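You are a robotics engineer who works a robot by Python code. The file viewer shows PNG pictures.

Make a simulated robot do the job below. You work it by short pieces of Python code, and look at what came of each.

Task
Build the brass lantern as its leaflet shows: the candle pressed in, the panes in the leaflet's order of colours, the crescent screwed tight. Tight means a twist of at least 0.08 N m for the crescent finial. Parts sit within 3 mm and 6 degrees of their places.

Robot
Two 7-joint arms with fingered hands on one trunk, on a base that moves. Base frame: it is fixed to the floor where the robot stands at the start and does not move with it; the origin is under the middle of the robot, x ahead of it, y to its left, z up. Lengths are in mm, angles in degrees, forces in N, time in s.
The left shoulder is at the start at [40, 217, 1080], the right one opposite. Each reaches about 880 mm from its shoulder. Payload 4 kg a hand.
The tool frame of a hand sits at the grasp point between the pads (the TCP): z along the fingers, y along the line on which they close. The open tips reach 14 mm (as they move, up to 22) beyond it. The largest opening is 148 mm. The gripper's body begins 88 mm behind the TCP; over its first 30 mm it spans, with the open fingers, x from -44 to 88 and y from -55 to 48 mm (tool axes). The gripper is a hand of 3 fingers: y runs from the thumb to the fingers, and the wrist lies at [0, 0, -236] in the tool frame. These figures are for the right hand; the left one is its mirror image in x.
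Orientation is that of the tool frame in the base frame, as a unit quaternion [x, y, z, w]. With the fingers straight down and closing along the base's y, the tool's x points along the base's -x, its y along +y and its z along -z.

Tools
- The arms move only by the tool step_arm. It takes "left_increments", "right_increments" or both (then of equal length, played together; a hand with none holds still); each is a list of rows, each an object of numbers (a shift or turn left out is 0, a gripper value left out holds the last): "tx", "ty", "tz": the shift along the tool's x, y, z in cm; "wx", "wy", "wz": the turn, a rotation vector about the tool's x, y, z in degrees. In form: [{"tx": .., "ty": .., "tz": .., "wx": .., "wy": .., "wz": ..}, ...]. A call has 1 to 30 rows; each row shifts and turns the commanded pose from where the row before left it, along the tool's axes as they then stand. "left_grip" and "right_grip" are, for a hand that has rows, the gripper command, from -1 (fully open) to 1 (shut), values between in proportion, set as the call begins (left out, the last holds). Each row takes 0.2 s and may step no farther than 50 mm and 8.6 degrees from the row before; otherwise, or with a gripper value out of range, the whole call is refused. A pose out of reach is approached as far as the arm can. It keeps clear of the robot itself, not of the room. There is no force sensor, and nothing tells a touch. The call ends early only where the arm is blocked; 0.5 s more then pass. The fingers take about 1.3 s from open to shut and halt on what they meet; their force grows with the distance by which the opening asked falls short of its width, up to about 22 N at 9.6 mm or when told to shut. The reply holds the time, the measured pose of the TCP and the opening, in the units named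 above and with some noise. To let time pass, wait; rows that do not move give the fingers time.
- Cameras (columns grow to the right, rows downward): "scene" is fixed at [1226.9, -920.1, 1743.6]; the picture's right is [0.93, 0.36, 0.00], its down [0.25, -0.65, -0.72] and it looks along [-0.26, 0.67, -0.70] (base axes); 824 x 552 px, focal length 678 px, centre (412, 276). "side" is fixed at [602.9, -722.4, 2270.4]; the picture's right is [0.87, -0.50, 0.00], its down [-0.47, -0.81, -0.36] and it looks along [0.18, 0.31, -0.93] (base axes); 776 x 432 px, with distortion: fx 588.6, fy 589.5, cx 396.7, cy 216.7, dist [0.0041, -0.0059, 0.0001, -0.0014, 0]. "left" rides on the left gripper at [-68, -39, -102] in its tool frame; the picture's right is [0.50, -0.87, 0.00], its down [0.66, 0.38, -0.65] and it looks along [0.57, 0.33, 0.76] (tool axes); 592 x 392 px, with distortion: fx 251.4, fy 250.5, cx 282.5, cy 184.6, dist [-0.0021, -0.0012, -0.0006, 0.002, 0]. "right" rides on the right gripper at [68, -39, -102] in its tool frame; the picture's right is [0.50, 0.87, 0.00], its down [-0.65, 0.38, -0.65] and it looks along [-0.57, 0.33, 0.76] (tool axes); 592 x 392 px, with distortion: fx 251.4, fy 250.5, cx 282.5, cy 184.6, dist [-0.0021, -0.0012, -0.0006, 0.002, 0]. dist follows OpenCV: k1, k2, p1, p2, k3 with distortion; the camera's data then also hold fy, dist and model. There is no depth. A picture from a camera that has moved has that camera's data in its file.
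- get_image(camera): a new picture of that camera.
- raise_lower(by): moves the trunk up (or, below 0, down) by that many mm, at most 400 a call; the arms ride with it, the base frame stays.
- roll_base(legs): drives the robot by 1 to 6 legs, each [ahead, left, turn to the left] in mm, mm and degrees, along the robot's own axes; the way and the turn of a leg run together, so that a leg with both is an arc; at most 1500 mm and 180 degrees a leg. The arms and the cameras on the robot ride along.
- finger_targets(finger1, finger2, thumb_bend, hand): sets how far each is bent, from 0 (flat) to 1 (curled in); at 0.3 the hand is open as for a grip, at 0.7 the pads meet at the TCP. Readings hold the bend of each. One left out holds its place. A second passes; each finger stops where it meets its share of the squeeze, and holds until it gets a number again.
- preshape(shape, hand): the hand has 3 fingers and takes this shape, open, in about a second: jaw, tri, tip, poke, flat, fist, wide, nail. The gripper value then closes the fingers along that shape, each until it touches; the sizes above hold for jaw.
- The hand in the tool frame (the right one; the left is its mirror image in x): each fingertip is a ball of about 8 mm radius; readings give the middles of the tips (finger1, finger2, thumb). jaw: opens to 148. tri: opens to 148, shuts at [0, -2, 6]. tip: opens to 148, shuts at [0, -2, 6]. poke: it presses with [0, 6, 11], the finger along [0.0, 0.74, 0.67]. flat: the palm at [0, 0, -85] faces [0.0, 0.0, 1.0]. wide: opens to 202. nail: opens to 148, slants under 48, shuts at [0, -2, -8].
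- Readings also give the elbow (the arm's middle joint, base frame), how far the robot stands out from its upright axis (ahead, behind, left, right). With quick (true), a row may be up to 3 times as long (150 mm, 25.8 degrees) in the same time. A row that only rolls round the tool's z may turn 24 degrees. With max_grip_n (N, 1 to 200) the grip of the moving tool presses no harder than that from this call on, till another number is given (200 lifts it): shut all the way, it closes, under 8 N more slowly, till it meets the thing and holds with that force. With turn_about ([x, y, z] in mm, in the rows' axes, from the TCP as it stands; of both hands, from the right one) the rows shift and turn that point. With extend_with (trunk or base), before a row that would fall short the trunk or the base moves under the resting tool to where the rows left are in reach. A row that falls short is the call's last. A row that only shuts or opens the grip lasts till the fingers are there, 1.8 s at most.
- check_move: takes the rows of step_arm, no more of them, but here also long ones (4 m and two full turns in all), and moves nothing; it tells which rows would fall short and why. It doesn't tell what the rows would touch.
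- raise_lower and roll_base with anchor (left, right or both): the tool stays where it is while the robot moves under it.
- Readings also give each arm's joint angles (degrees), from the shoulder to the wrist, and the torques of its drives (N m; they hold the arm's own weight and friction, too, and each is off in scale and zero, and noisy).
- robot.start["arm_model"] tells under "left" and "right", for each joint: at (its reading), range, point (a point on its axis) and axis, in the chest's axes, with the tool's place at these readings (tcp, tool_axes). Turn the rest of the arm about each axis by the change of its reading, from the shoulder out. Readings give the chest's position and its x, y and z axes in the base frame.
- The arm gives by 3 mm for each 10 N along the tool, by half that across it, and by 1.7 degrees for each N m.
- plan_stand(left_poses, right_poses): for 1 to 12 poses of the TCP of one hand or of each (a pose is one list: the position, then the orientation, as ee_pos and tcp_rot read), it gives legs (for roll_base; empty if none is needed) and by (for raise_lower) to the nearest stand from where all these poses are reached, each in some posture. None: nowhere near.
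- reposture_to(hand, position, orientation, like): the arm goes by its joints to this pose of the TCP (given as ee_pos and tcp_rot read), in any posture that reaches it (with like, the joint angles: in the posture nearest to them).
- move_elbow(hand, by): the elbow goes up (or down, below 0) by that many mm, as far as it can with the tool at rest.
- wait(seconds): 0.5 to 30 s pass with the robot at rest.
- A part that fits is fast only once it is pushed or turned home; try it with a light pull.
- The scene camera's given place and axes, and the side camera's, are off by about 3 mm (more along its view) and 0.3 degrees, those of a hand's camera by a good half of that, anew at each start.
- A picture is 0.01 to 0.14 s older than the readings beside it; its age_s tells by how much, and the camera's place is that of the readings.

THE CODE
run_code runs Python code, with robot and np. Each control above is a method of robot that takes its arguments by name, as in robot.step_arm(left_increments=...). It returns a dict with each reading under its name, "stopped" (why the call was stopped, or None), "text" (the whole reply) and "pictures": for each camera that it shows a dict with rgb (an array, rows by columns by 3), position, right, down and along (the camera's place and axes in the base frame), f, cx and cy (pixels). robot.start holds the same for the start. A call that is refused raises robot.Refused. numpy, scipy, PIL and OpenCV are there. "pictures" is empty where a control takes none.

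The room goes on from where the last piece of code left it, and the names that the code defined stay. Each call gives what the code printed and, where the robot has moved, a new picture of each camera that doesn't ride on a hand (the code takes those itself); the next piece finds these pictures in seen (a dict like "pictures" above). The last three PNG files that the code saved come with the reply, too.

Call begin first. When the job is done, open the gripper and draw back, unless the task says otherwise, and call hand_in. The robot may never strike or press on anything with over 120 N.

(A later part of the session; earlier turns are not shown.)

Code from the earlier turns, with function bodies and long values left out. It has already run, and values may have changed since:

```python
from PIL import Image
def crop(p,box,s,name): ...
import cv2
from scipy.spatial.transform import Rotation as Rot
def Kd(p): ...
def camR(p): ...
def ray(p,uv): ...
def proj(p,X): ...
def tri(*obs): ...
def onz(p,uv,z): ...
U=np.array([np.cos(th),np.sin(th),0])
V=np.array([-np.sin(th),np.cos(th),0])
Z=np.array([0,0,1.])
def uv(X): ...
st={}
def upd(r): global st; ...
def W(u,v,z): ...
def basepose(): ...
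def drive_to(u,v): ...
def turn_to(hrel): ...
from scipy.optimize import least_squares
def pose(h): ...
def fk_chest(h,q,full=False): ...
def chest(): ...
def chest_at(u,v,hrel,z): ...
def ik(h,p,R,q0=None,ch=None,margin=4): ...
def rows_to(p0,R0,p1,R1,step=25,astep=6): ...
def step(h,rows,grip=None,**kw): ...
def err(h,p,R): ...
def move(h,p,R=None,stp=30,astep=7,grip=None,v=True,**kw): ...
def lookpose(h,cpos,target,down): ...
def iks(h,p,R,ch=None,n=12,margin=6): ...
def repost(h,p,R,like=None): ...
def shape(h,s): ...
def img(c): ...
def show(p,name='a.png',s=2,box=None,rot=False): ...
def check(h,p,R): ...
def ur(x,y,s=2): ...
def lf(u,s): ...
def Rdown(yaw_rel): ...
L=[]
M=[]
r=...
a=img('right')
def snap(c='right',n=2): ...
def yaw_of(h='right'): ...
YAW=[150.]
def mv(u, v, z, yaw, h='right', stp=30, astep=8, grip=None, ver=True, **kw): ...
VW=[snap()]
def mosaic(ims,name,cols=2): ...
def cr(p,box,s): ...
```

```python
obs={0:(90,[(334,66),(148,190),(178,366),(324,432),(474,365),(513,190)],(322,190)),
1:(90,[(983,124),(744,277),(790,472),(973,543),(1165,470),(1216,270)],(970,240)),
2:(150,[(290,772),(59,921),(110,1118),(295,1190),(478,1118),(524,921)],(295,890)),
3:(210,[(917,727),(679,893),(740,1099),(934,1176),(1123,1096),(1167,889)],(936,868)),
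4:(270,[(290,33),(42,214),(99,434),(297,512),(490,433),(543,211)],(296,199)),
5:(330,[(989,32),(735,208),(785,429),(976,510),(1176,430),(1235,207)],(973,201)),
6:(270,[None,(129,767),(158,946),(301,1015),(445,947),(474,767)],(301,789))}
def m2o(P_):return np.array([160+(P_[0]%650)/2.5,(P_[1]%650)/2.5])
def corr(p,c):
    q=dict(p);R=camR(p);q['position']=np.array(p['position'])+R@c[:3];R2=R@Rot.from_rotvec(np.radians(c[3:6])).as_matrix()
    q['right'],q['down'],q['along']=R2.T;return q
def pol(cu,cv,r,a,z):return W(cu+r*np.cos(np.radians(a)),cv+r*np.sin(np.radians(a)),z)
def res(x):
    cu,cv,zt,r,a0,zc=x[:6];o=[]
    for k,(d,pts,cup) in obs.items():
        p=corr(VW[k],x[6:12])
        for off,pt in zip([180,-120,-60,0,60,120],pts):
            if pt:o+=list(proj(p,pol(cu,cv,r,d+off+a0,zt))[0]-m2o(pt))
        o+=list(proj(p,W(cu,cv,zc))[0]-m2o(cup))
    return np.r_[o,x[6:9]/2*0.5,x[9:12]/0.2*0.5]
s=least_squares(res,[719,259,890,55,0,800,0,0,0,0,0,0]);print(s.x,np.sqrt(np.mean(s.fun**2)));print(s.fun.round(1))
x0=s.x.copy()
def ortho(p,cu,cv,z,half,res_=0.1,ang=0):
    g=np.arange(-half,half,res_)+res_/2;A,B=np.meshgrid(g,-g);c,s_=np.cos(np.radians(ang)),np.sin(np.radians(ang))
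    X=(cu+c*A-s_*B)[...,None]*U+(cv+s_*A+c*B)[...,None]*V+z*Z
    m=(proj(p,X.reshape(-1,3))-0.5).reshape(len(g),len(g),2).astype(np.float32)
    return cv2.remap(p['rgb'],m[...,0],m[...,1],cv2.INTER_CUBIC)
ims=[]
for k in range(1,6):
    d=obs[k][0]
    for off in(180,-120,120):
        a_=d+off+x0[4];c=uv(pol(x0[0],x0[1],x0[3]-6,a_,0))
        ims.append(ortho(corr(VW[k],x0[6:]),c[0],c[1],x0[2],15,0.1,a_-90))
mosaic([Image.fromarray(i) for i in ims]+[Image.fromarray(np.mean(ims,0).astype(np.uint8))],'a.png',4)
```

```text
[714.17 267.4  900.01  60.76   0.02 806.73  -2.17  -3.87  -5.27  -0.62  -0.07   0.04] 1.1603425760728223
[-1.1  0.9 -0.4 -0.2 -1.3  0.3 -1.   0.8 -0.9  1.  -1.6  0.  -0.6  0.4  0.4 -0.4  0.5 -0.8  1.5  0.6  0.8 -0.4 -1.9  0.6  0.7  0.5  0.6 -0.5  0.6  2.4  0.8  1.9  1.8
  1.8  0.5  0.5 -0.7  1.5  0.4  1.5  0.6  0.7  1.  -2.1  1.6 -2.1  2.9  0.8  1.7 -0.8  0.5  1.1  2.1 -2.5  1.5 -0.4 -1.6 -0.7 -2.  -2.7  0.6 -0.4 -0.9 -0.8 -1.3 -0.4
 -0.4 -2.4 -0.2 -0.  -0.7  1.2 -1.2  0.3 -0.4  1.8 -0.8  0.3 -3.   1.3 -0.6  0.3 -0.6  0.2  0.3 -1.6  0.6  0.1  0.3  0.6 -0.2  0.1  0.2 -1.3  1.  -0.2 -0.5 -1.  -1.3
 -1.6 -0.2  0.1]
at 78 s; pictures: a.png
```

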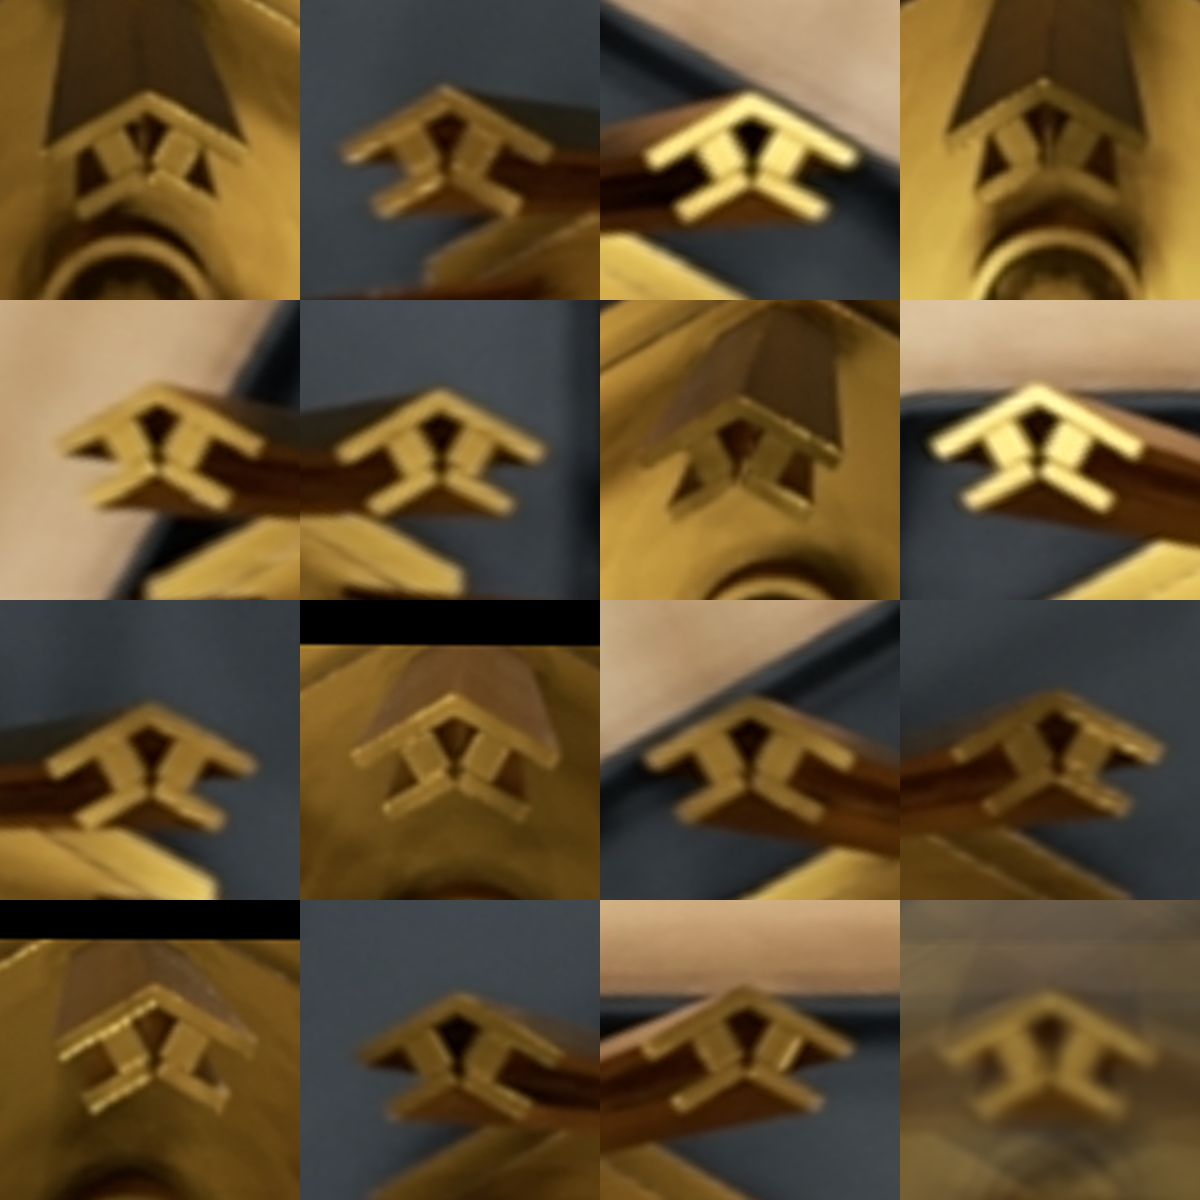

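```python
from scipy import ndimage as ndi
def post_template(half=13,res_=0.2,rc=54.76):
    g=np.arange(-half,half,res_)+res_/2;A,B=np.meshgrid(g,-g);rho=rc+B;l=np.abs(A)
    n=rho*np.cos(np.pi/6)+l*0.5;t=rho*0.5-l*np.cos(np.pi/6)
    T=((n>50.8)&(n<52.4)&(t>17.5))|((n>44.7)&(n<46.3)&(t>17.5))|((n>46.3)&(n<50.8)&(t>23.3)&(t<26.3))
    M=(n>44.9)&(n<52.2)&(t>18.3)
    return ndi.gaussian_filter(T.astype(np.float32),0.5/res_),M.astype(np.float32)
TT,TM=post_template()
def feat(im): im=im.astype(np.float32);return (im[...,0]*0.3+im[...,1]*0.9-im[...,2]*0.4)
def find_post(p,cu,cv,zt,ang,srch=3.,rc=54.76):
    c=uv(pol(cu,cv,rc,ang,0));t=feat(ortho(p,c[0],c[1],zt,13+srch,0.2,ang-90))
    Rr=cv2.matchTemplate(t,TT,cv2.TM_CCOEFF_NORMED,mask=TM);Rr=np.nan_to_num(Rr,nan=-1,posinf=-1,neginf=-1)
    j,i=np.unravel_index(Rr.argmax(),Rr.shape);sc=Rr.max();di=dj=0
    if 0<i<Rr.shape[1]-1 and 0<j<Rr.shape[0]-1:
        di=0.5*(Rr[j,i-1]-Rr[j,i+1])/(Rr[j,i-1]-2*sc+Rr[j,i+1]);dj=0.5*(Rr[j-1,i]-Rr[j+1,i])/(Rr[j-1,i]-2*sc+Rr[j+1,i])
    else: sc=0
    A=(i+di)*0.2-srch;B=-((j+dj)*0.2-srch);a=np.radians(ang-90)
    X=W(c[0]+np.cos(a)*A-np.sin(a)*B,c[1]+np.sin(a)*A+np.cos(a)*B,zt)
    return proj(p,X)[0],sc,uv(X)
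PO={}
for k,v in enumerate(VW):
    p=corr(v,x0[6:]);o=[]
    for a_ in range(30,360,60):
        px,sc,X=find_post(p,x0[0],x0[1],x0[2],a_);o.append((a_,px,sc,X))
    PO[k]=o;print(k,[(round(float(s_),2),(X-uv(pol(x0[0],x0[1],54.76,a_,0)))[:2].round(1).tolist()) for a_,px,s_,X in o])
# free pose per view
for k,v in enumerate(VW):
    def f(c):
        p=corr(v,c);return np.concatenate([proj(p,pol(x0[0],x0[1],54.76,a_,x0[2]))[0]-px for a_,px,sc,X in PO[k] if sc>0.6])
    s=least_squares(f,x0[6:]);print(k,s.x,np.sqrt(np.mean(s.fun**2)).round(2))
```

```text
0 [(0.8, [-0.5, -0.2]), (0.81, [-0.9, 0.1]), (0.87, [-1.1, -0.1]), (0.93, [-0.6, -0.5]), (0.71, [-0.6, -0.4]), (0.89, [-0.8, -0.4])]
1 [(0.83, [0.9, 0.8]), (0.85, [0.1, 1.3]), (0.88, [-0.3, 0.9]), (0.93, [0.1, 0.3]), (0.63, [0.4, -0.0]), (0.87, [0.3, 0.1])]
2 [(0.76, [1.3, -0.1]), (0.89, [0.8, 0.4]), (0.67, [0.3, 0.4]), (0.89, [0.3, -0.1]), (0.92, [1.0, -0.2]), (0.4, [1.0, -0.4])]
3 [(0.22, [-0.5, 0.4]), (0.93, [-1.2, 0.8]), (0.88, [-1.7, 0.8]), (0.88, [-2.1, 0.2]), (0.92, [-1.7, 0.0]), (0.9, [-1.1, 0.5])]
4 [(0.82, [0.4, -0.5]), (0.8, [0.4, -0.5]), (0.91, [0.4, -0.3]), (0.91, [0.1, -0.8]), (0.79, [0.4, -1.1]), (0.88, [0.7, -1.1])]
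5 [(0.92, [0.3, 0.7]), (0.87, [-0.2, 0.6]), (0.81, [-0.0, 0.7]), (0.87, [-0.4, 0.8]), (0.87, [0.1, 0.7]), (0.82, [0.4, 0.6])]
6 [(0.88, [-0.3, -0.3]), (0.66, [-0.3, -0.9]), (0.92, [-0.2, -0.1]), (0.91, [-0.4, -0.5]), (0.79, [-0.2, -0.6]), (0.86, [-0.5, -0.2])]
7 [(0.75, [0.6, 0.3]), (0.92, [0.7, 0.3]), (0.88, [0.6, 0.4]), (0.88, [0.7, 0.6]), (0.88, [0.8, 0.8]), (0.67, [0.8, 0.8])]
0 [-2.11 -1.8  -4.34 -0.09 -0.28  0.  ] 0.11
1 [-1.42 -2.74 -4.45 -0.06 -0.21 -0.07] 0.17
2 [-1.29 -1.78 -3.82 -0.06 -0.2  -0.11] 0.04
3 [-0.51 -3.31 -4.77 -0.11 -0.23 -0.08] 0.07
4 [-2.09 -3.16 -5.09 -0.15 -0.21 -0.1 ] 0.1
5 [-2.4  -2.33 -4.74 -0.16 -0.16 -0.08] 0.21
6 [-2.99 -2.99 -5.72 -0.36  0.17  0.19] 0.26
7 [-1.35  0.27 -4.84  0.2  -0.16  0.08] 0.07
at 78 s; pictures: none, as the robot has not moved
```

```python
for (u,v,z,y) in [(714,200,960,240),(714,335,960,240),(780,267,960,240),(680,267,945,240),(760,267,1060,240),(714,267,930,240)]:
    mv(u,v,z,y);upd(robot.wait(seconds=0.5));VW.append(snap())
c0=np.array([-1.6,-2.5,-4.6,-0.1,-0.2,-0.07])
def posts_in(v,c,cu,cv,zt,a0=0,thr=0.7,rc=54.76):
    p=corr(v,c);o=[]
    for a_ in range(30,360,60):
        px,sc,X=find_post(p,cu,cv,zt,a_+a0,rc=rc)
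        if sc>thr and 8<px[0]<584 and 8<px[1]<384:o.append((a_,px,sc,X))
    return o
PO={k:posts_in(v,c0,x0[0],x0[1],x0[2]) for k,v in enumerate(VW)}
print({k:len(o) for k,o in PO.items()})
nv=len(VW)
def resj(x):
    cu,cv,zt,r,a0=x[:5];o=[]
    for k,v in enumerate(VW):
        d=x[11+6*k:17+6*k];p=corr(v,x[5:11]+d)
        for a_,px,sc,X in PO[k]:o+=list((proj(p,pol(cu,cv,r,a_+a0,zt))[0]-px)/0.15)
        o+=list(d[:3]/0.6)+list(d[3:]/0.12)
    return np.r_[o,x[5:8]/np.array([1.7,1.7,3]),x[8:11]/0.17]
s=least_squares(resj,np.r_[x0[:3],54.76,0,c0,np.zeros(6*nv)]);xj=s.x
print(xj[:11],np.sqrt(np.mean(s.fun**2)));print(np.sqrt(np.diag(np.linalg.inv(s.jac.T@s.jac)))[:11]);print(xj[11:].reshape(-1,6))
```

```text
at [713.47 201.35 960.6 ] err [ 0.53 -1.35 -0.6 ] [-0.22  0.24  0.03] q [  82.   90.  -71.  133. -124.  121.  -12.] w 148.1
at [715.41 335.68 960.  ] err [-1.41 -0.68  0.  ] [ 0.11 -0.01  0.55] q [  86.   65.  -76.  124. -129.  124.    1.] w 148.1
at [781.94 266.27 961.2 ] err [-1.94  0.73 -1.2 ] [ 0.11 -0.01  0.03] q [  87.   76.  -78.  116. -129.  122.  -17.] w 148.1
at [678.49 267.74 945.3 ] err [ 1.51 -0.74 -0.3 ] [-0.11  0.01 -0.48] q [  82.   77.  -74.  137. -126.  119.    5.] w 148.1
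at [ 759.29  265.81 1060.2 ] err [ 0.71  1.19 -0.2 ] [-0.32  0.48  0.03] q [ 103.   74.  -77.  116. -132.  144.  -26.] w 148.1
at [712.87 266.48 929.2 ] err [1.13 0.52 0.8 ] [-0.01 -0.23 -0.07] q [  79.   78.  -74.  130. -128.  117.   -1.] w 148.1
{0: 6, 1: 5, 2: 4, 3: 5, 4: 6, 5: 6, 6: 5, 7: 5, 8: 5, 9: 4, 10: 3, 11: 4, 12: 5, 13: 4}
[714.15 267.08 902.11  54.11   0.08  -2.16  -1.54  -4.18  -0.12  -0.06  -0.04] 0.7588922216576441
[0.22 0.22 2.22 0.19 0.15 0.33 1.43 1.69 0.05 0.11 0.12]
[[-0.29  0.06  0.41 -0.   -0.09  0.02]
 [ 0.23 -0.32 -0.11  0.05  0.04 -0.05]
 [ 0.58  0.57  0.56 -0.02  0.04 -0.07]
 [ 1.12 -0.48 -0.28  0.04  0.07 -0.03]
 [-0.25 -0.26 -0.5   0.01 -0.05 -0.09]
 [-0.62  0.34 -0.25 -0.03 -0.03 -0.09]
 [ 0.06 -0.03  0.4  -0.01  0.06  0.03]
 [ 0.42  0.63  0.04 -0.08  0.08  0.04]
 [-0.09 -0.57  0.27  0.06  0.04 -0.07]
 [-0.74 -0.39 -0.27  0.08 -0.06  0.06]
 [-0.21  0.4  -0.52 -0.13 -0.04  0.08]
 [-0.25  0.09 -1.38  0.04 -0.06  0.08]
 [-0.21 -0.57  0.2   0.12 -0.05  0.04]
 [-0.03  0.34  1.27 -0.2   0.03  0.03]]
at 90 s; pictures: scene, side
```

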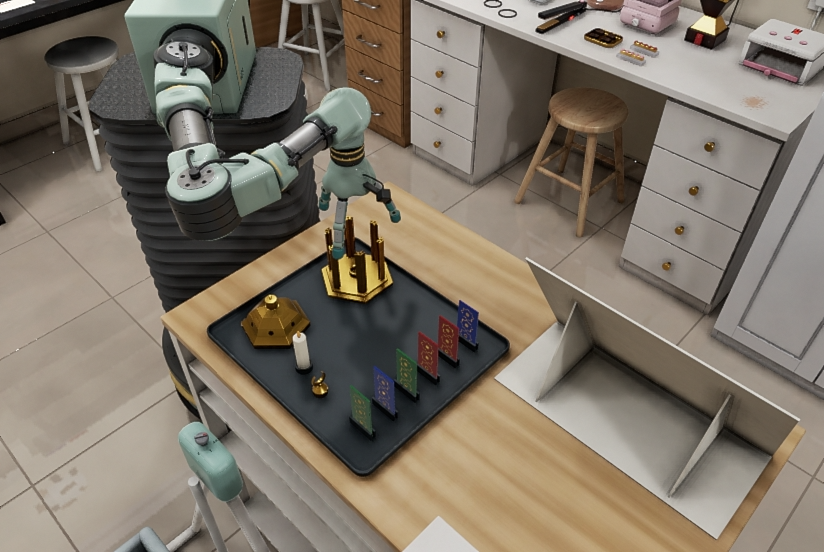

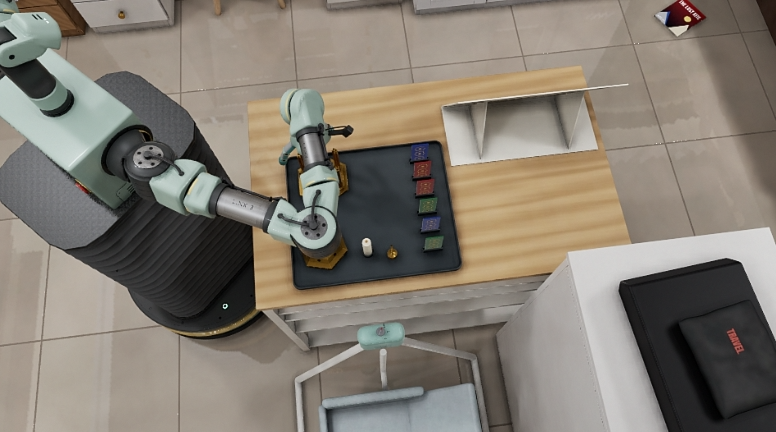

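```python
CC=xj[5:11].copy();LAN=dict(u=xj[0],v=xj[1],zt=xj[2],a0=xj[4]);RC=xj[3]
def sn(n=2): return corr(snap('right',n),CC)
def grip(g,h='right',n=1,**kw):
    return step(h,[dict(tx=0)]*n,g,**kw)
mv(760,200,1020,240)
ims=[]
for g in(0,0.5,0.75,1):
    grip(g);upd(robot.wait(seconds=0.6));print(g,st['right_width'],st['right_fingertips'],st['right_bend'])
    a=sn();tp,tR=pose('right');im=np.array(cr(a,(150,50,430,330),2.2))
    for t in st['right_fingertips']:
        px=proj(a,tp+tR@np.array(t))[0];d=np.linalg.norm(tp+tR@np.array(t)-a['position'])
        cv2.circle(im,(int((px[0]-150)*2.2),int((px[1]-50)*2.2)),int(8/d*251*2.2),(255,0,0),1)
    ims.append(Image.fromarray(im))
mosaic(ims,'a.png')
grip(-1)
OV=[]
for (u,v,z,y) in [(850,40,930,150),(850,40,930,270),(850,40,930,360)]:
    mv(u,v,z,y);upd(robot.wait(seconds=0.5));OV.append(sn())
mosaic([cr(v,(0,0,592,260),2) for v in OV],'b.png',1)
```

```text
at [ 761.15  200.02 1021.5 ] err [-1.15 -0.02 -1.5 ] [ 0.11 -0.01  0.44] q [  92.   86.  -71.  120. -132.  138.  -30.] w 148.1
0 73.6 [[38.5, 22.6, 6.0], [-38.8, 22.7, 5.7], [-0.3, -45.4, 6.7]] [0.5, 0.5, 0.5]
0.5 36.5 [[22.7, 12.6, 6.0], [-23.5, 12.3, 5.5], [0.1, -26.0, 6.1]] [0.6, 0.6, 0.6]
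0.75 16.7 [[14.0, 9.0, 6.1], [-13.9, 7.9, 5.9], [0.2, -17.0, 6.2]] [0.65, 0.65, 0.66]
1 0.0 [[4.9, 3.9, 6.4], [-4.4, 3.9, 6.0], [0.0, -4.0, 5.9]] [0.7, 0.7, 0.7]
at [850.5   40.31 927.8 ] err [-0.5  -0.31  2.2 ] [ 0.16 -0.01 -0.03] q [  85.  101.  -82.   99. -126.  113.   36.] w 148.0
at [850.85  41.   930.5 ] err [-0.85 -1.   -0.5 ] [-0.11 -0.02  0.12] q [  72.  102.  -73.   99. -121.  108.  -82.] w 148.0
at [849.14  40.16 930.6 ] err [ 0.86 -0.16 -0.6 ] [-0.25  0.03  0.21] q [  66.  103.  -69.   99. -118.  105. -170.] w 148.0
at 112 s; pictures: scene, side, a.png, b.png
```

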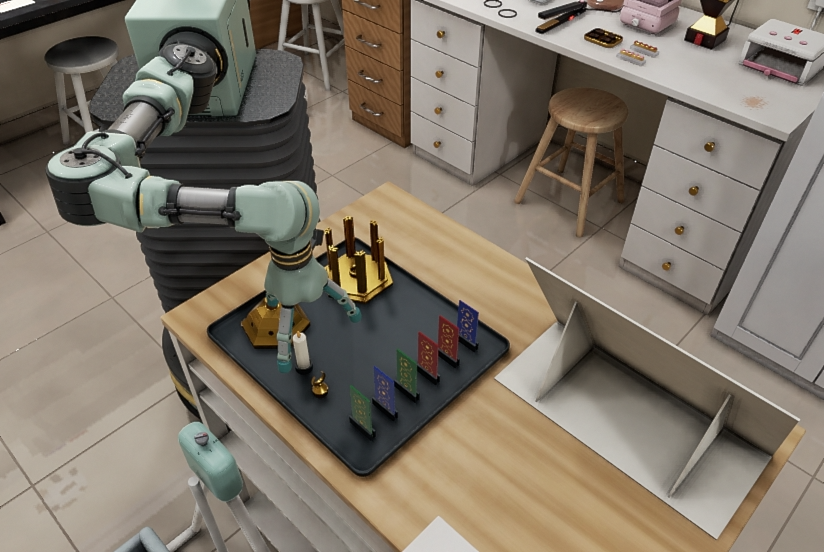

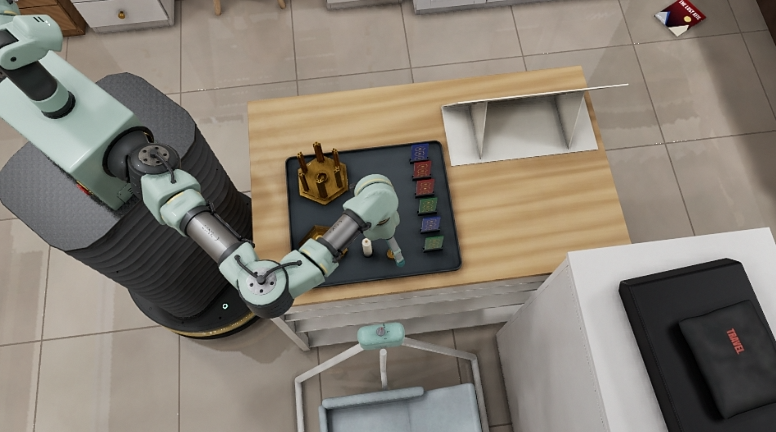

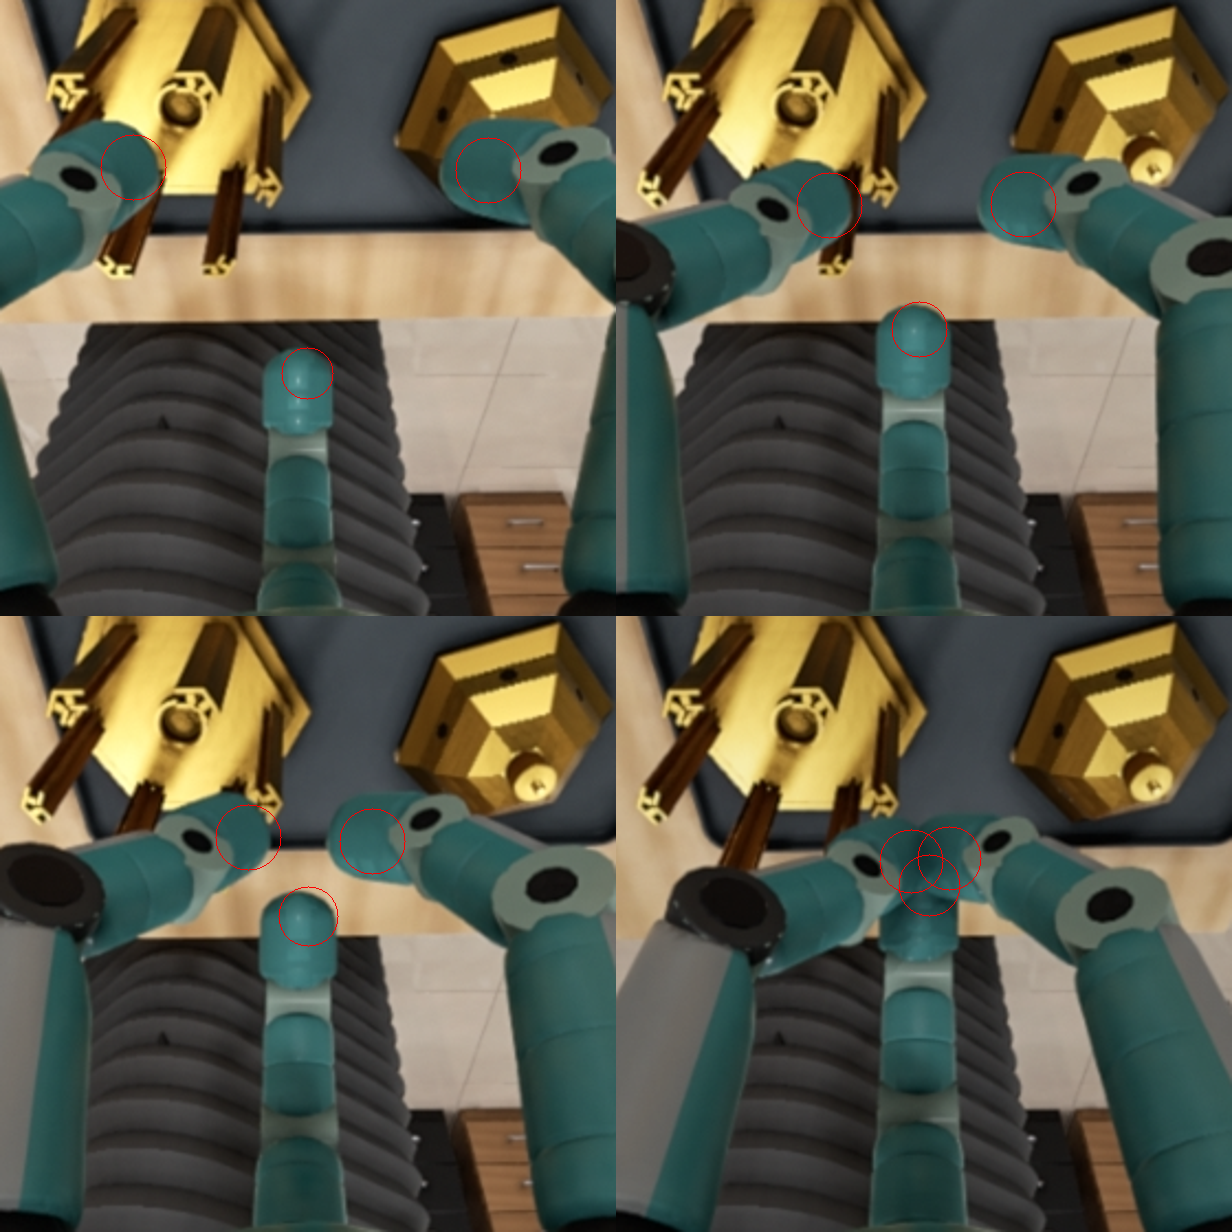

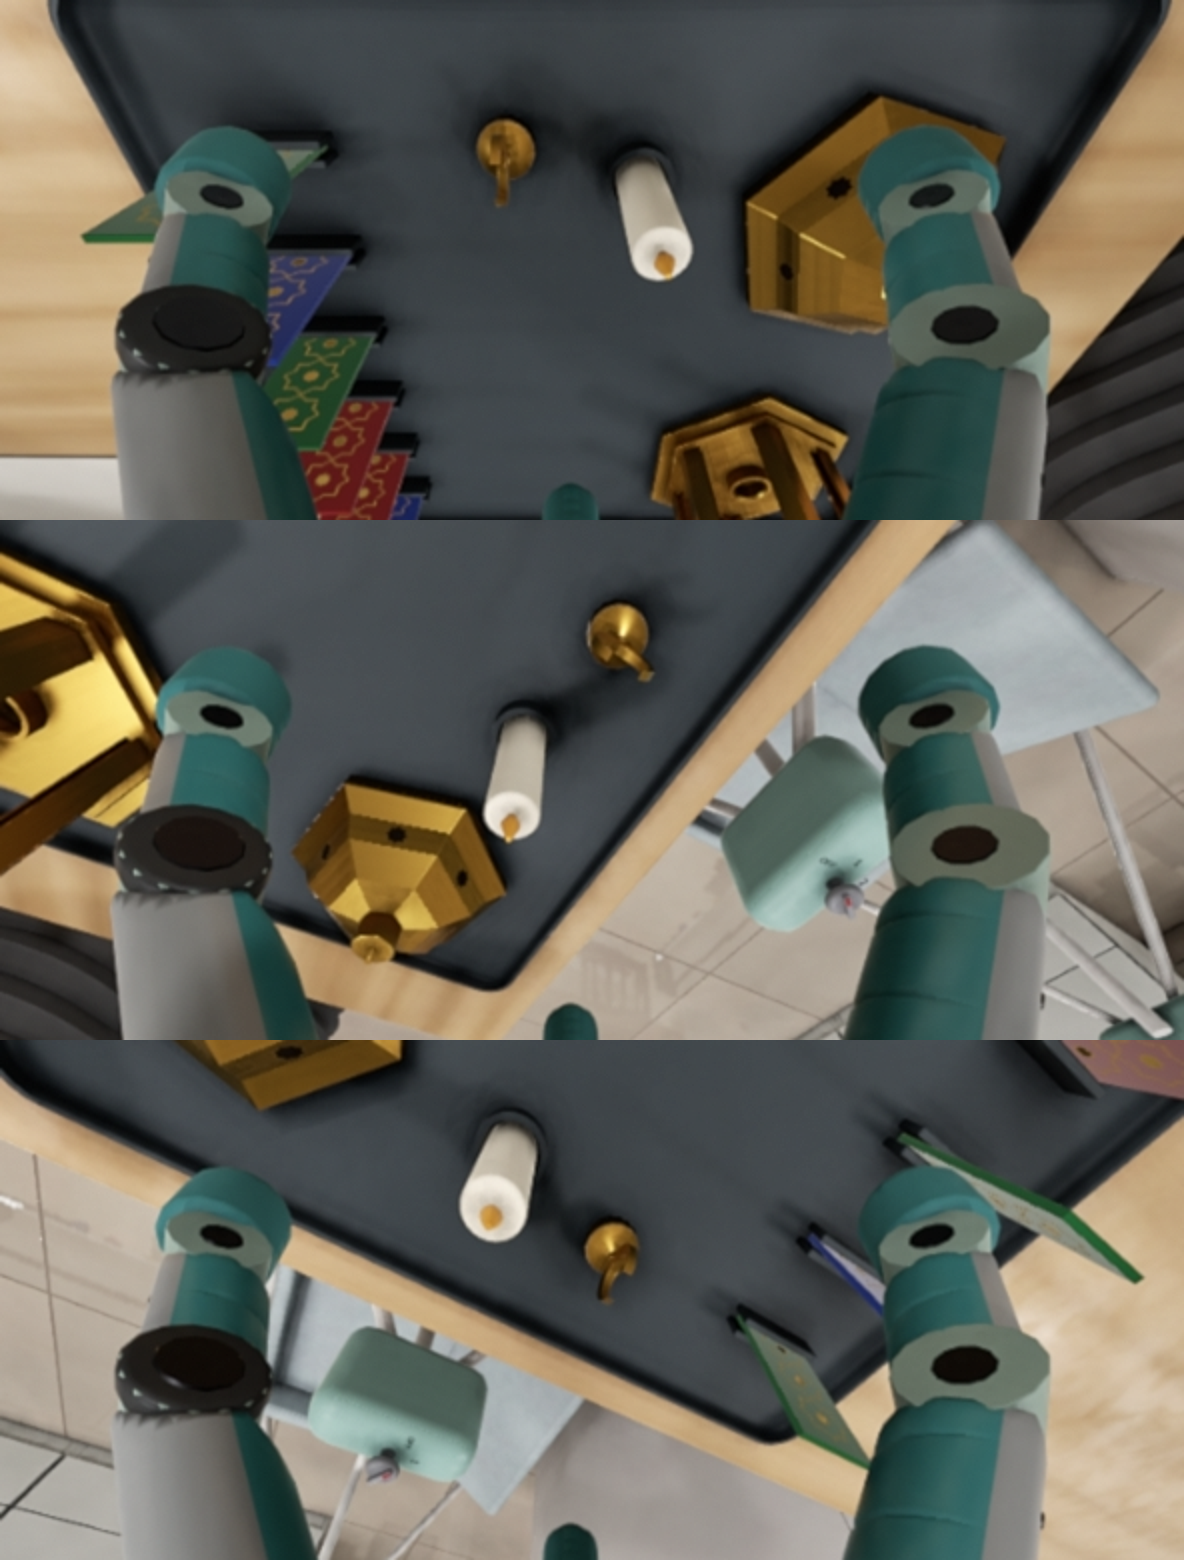

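```python
def o3(k,x,y):return (OV[k],(x/2,(y-520*k)/2))
X,e=tri(o3(0,662,253),o3(1,512,816),o3(2,494,1208));print('candle top',uv(X),e);CT=uv(X)
X,e=tri(o3(0,667,276),o3(1,508,842),o3(2,490,1229));print('wick',uv(X),e)
X,e=tri(o3(0,506,150),o3(1,619,636),o3(2,611,1248));print('fin',uv(X),e)
X,e=tri(o3(0,641,176),o3(1,522,730),o3(2,510,1142));print('holder',uv(X),e)
ob=[(corr(VW[k],CC),m2o(obs[k][2])) for k in obs];X,e=tri(*ob);print('cup',uv(X),e)
# side-like view of candle & finial
p,R=lookpose('right',W(850,-130,900),W(850,40,830),Z)
print(uv(p),R.T@Z)
mosaic([cr(OV[0],(220,40,370,160),5),cr(OV[1],(220,20,370,180),5),cr(OV[2],(200,20,350,150),5),cr(OV[1],(130,110,280,240),5)],'a.png')
```

```text
candle top [815.17  47.65 864.55] [1.18 1.08 0.3 ]
wick [815.72  47.56 882.23] [1.61 1.61 0.4 ]
fin [878.48  32.72 792.24] [1.34 0.54 0.84]
holder [813.61  48.63 781.28] [1.03 0.72 0.42]
cup [714.   267.61 807.64] [1.01 0.86 0.91 1.17 0.51 0.47 1.02]
[850.67 -14.97 843.73] [-0.39  0.23 -0.89]
at 112 s; pictures: a.png
```

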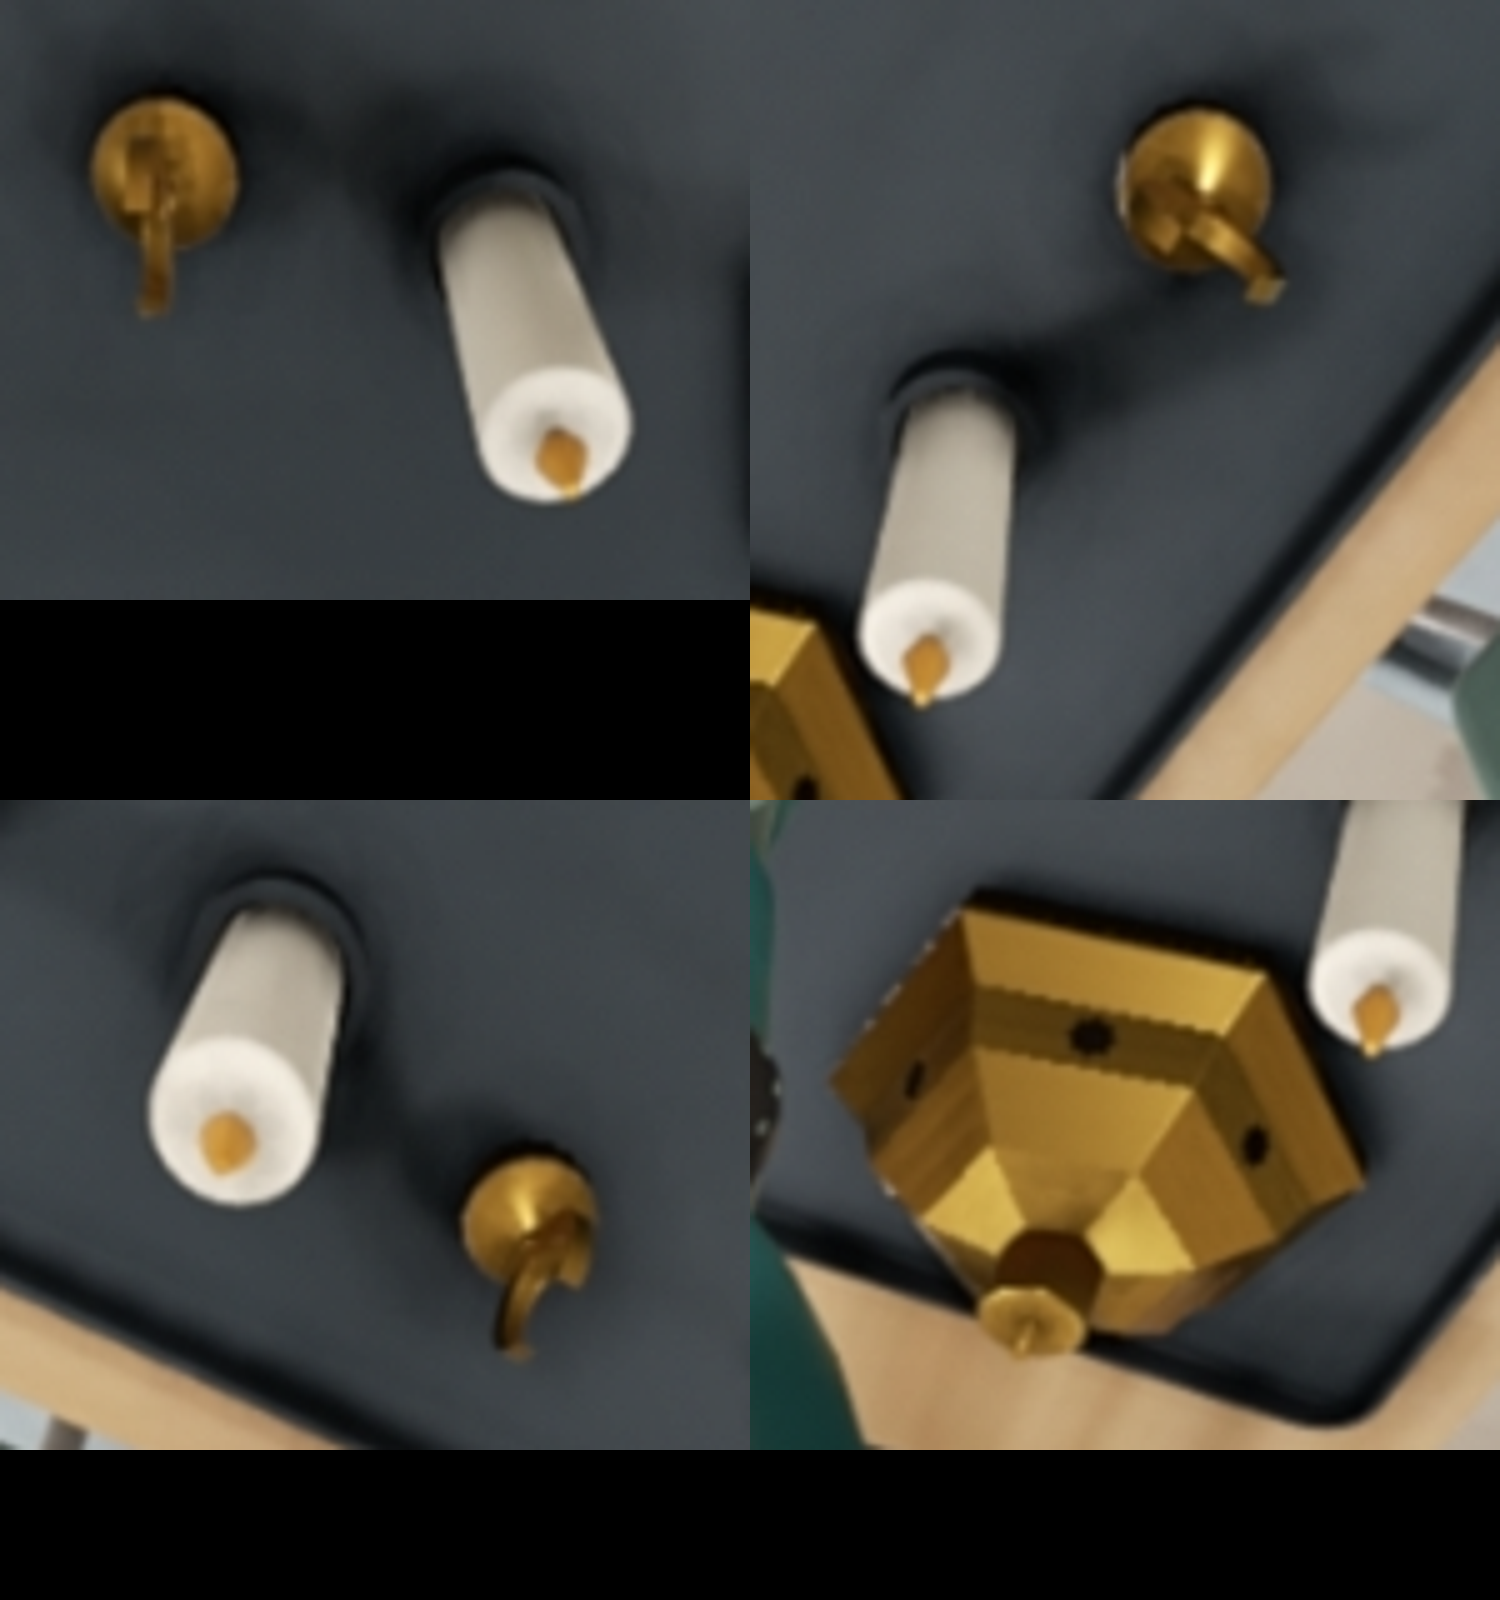

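```python
ims=[ortho(v,815.2,47.65,864.5,20,0.1) for v in OV]+[ortho(corr(VW[k],CC+xj[11+6*k:17+6*k]),714.15,267.08,807.6,20,0.1) for k in(1,4,5)]
for i in ims:
    cv2.circle(i,(200,200),100,(255,0,0),1);cv2.line(i,(200,190),(200,210),(255,0,0));cv2.line(i,(190,200),(210,200),(255,0,0))
mosaic([Image.fromarray(i) for i in ims],'a.png',3)
def vw(k):return corr(VW[k],CC+xj[11+6*k:17+6*k])
# base plate's corners (upper face of lower plate), corner at 210deg: view1 right-near, view 2 left-near? 
for k,pt,ang in [(1,(1165,111),210),(1,(779,115),330),(2,(105,768),30),(2,(486,764),270),(4,(97,69),150),(4,(498,65),30)]:
    o,d=ray(vw(k),m2o(pt));n=np.cross(pol(0,0,1,ang,0),Z);c=W(LAN['u'],LAN['v'],0);X=o+d*((c-o)@n)/(d@n);print(ang,np.linalg.norm((X-c)[:2]),X[2])
for k,pt,ang in [(1,(1139,134),210),(1,(806,138),330),(4,(469,92),30)]:
    o,d=ray(vw(k),m2o(pt));n=np.cross(pol(0,0,1,ang,0),Z);c=W(LAN['u'],LAN['v'],0);X=o+d*((c-o)@n)/(d@n);print('upper',ang,np.linalg.norm((X-c)[:2]),X[2])
```

```text
210 76.25288637230764 792.3227832352347
330 75.96897027447348 793.6240391154771
30 74.9320038098478 796.7263793523161
270 76.0819988728534 792.4422752512279
150 75.73446585332715 794.551668093102
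30 76.54589559972499 791.4251663367604
upper 210 65.42394239452099 799.4144674401052
upper 330 64.86341802296224 800.570188480319
upper 30 64.51214463119963 801.1853731180294
at 112 s; pictures: a.png
```

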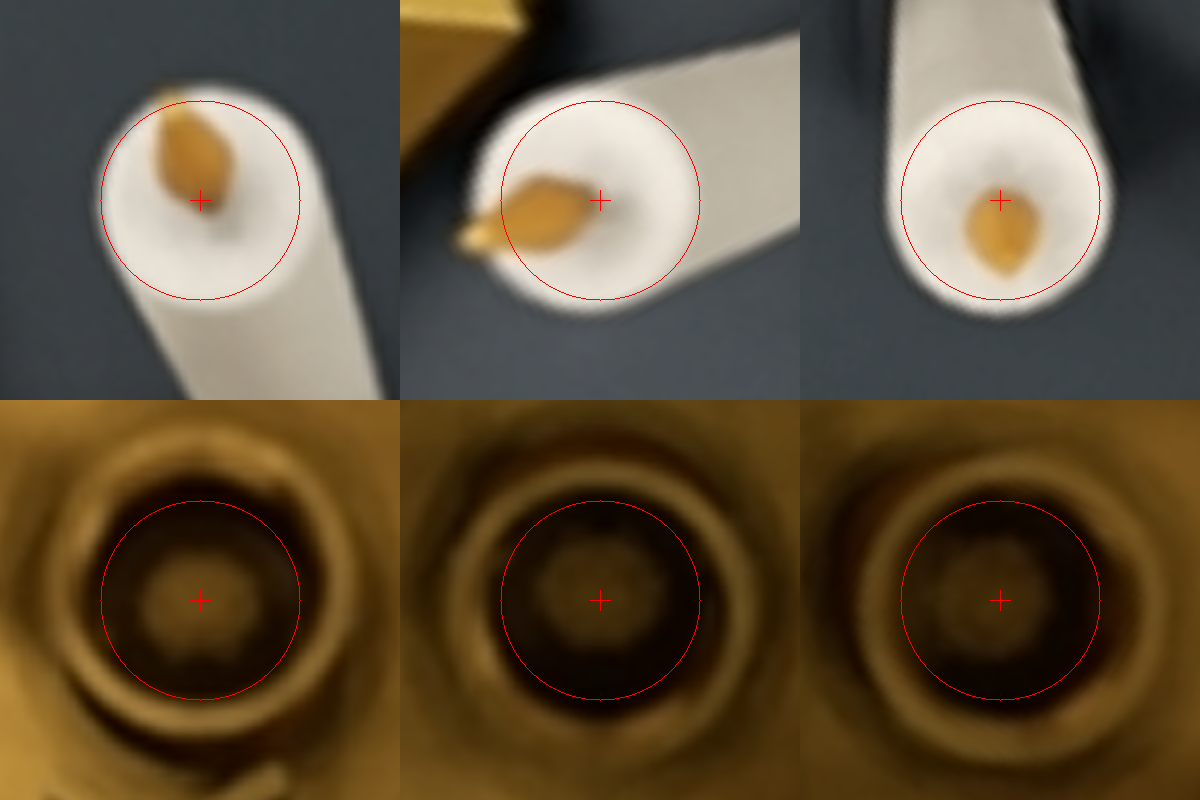

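```python
GO=np.array([-1.15,-2.0,0])
def gv(u,v,z,yaw,**kw):
    c=uv(W(u,v,z)-Rdown(yaw)@GO);return mv(c[0],c[1],z,yaw,**kw)
gv(814.8,47.8,920,240,grip=0.3)
gv(814.8,47.8,890,240)
upd(robot.wait(seconds=0.5));a=sn();
gv(814.8,47.8,859,240,stp=10)
upd(robot.wait(seconds=0.5));b=sn()
mosaic([cr(a,(190,50,390,270),3.2),cr(b,(190,50,390,270),3.2)],'a.png')
ims=[ortho(v,815.2,47.65,865.5,20,0.1) for v in (a,b)]
for i in ims: cv2.circle(i,(200,200),110,(255,0,0),1)
mosaic([Image.fromarray(i) for i in ims],'b.png')
```

```text
at [814.34  44.72 919.7 ] err [0.46 0.78 0.3 ] [ 0.11 -0.12 -0.48] q [  74.  106.  -75.  108. -120.  106.  -46.] w 51.2
at [815.06  44.81 891.6 ] err [-0.26  0.68 -1.6 ] [0.13 0.22 0.44] q [  75.  105.  -84.  108. -119.   97.  -40.] w 51.2
at [815.71  45.31 857.2 ] err [-0.92  0.19  1.8 ] [0.24 0.22 0.03] q [  74.  104.  -89.  108. -117.   90.  -37.] w 51.2
at 119 s; pictures: scene, side, a.png, b.png
```

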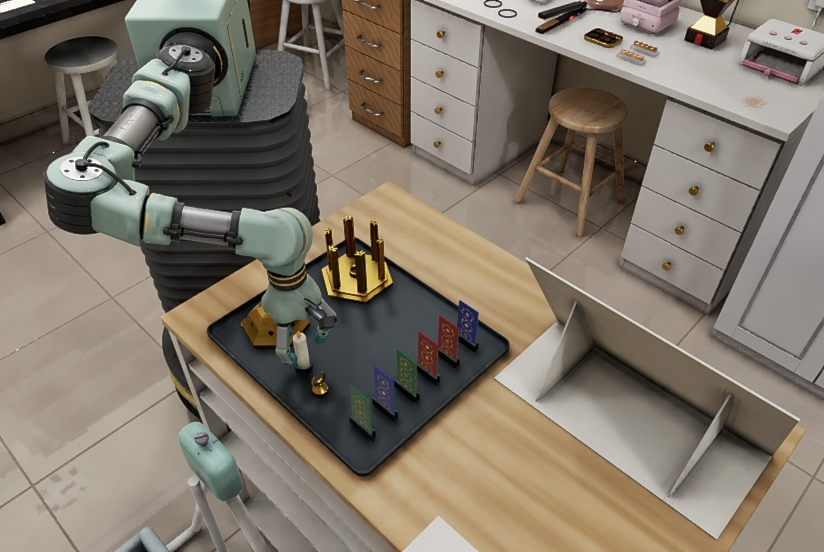

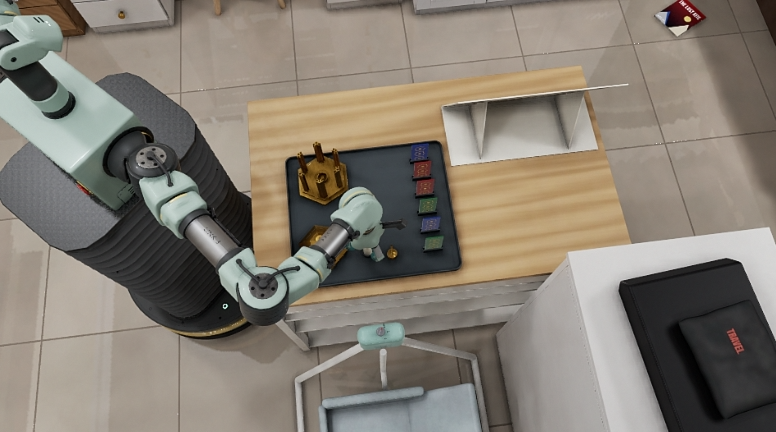

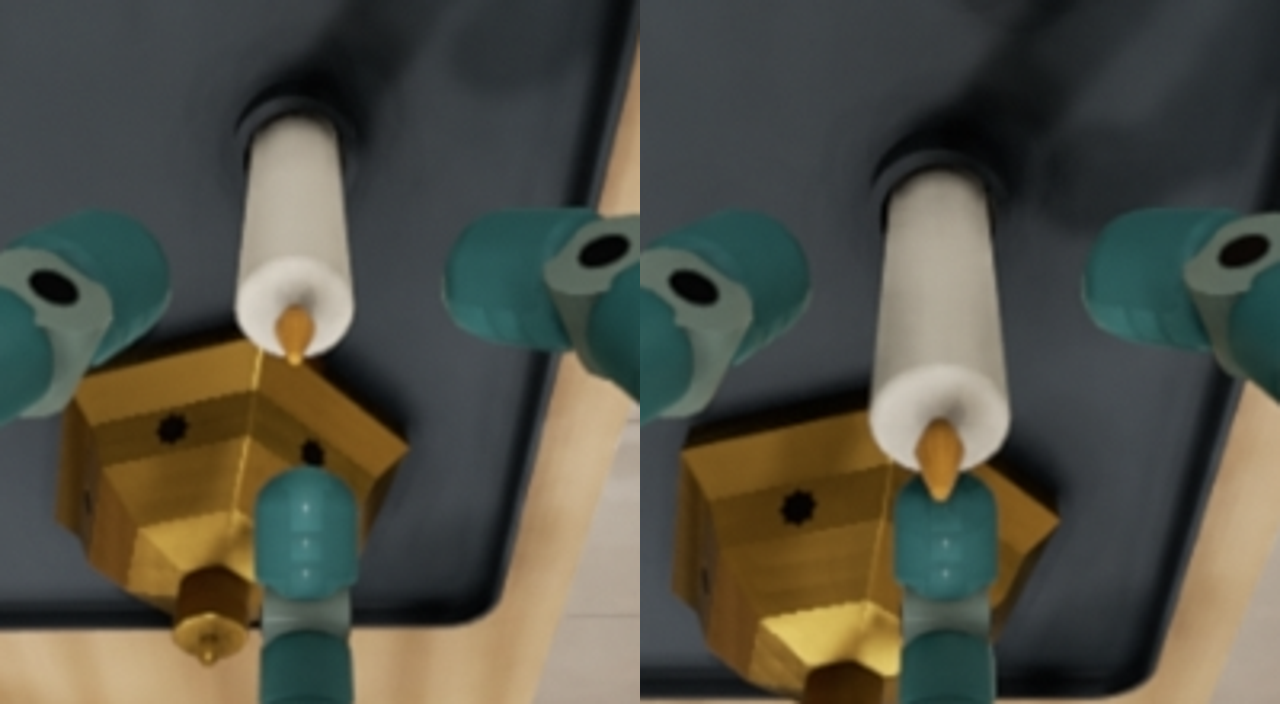

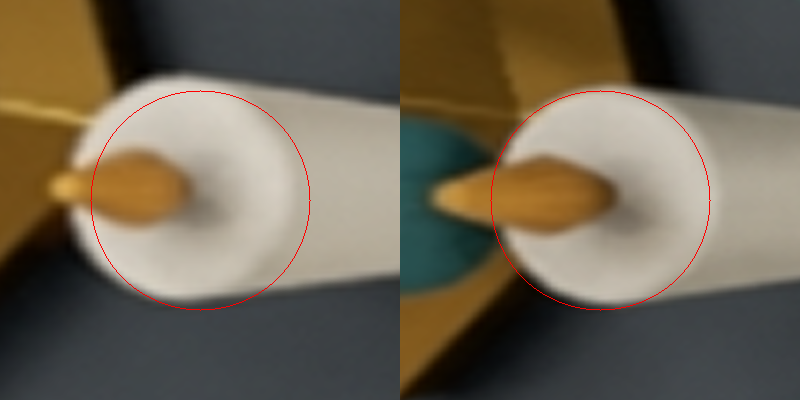

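```python
def rel(du=0,dv=0,dz=0,h='right',n=None,stp=10,grip=None,**kw):
    # pure increment of the commanded pose, table axes
    R=pose(h)[1];d=W(du,dv,dz);n=n or int(max(1,np.ceil(np.linalg.norm(d)/stp)));t=R.T@d/n/10
    return step(h,[dict(tx=float(t[0]),ty=float(t[1]),tz=float(t[2]))]*n,grip,**kw)
def fing(h='right'): print('w',st[h+'_width'],st[h+'_fingertips'],st[h+'_bend'],'at',uv(pose(h)[0]))
grip(1,max_grip_n=5);upd(robot.wait(seconds=1));fing();a=sn()
grip(1,max_grip_n=22);upd(robot.wait(seconds=0.5));fing();b=sn()
rel(dz=25,stp=6);upd(robot.wait(seconds=0.5));fing();c=sn()
mosaic([cr(x,(220,60,360,220),4) for x in(a,b,c)],'a.png',3)
```

```text
w 19.4 [[14.6, 9.2, 6.1], [-14.7, 9.0, 5.6], [0.1, -18.2, 6.5]] [0.65, 0.66, 0.64] at [816.12  45.37 858.4 ]
w 17.8 [[14.1, 8.6, 5.3], [-12.9, 8.6, 6.3], [-0.5, -16.8, 5.7]] [0.66, 0.66, 0.65] at [816.16  45.28 858.4 ]
w 17.8 [[14.1, 8.6, 5.3], [-13.2, 6.8, 5.7], [-0.5, -16.8, 5.7]] [0.66, 0.66, 0.65] at [815.36  45.37 881.5 ]
at 125 s; pictures: scene, side, a.png
```

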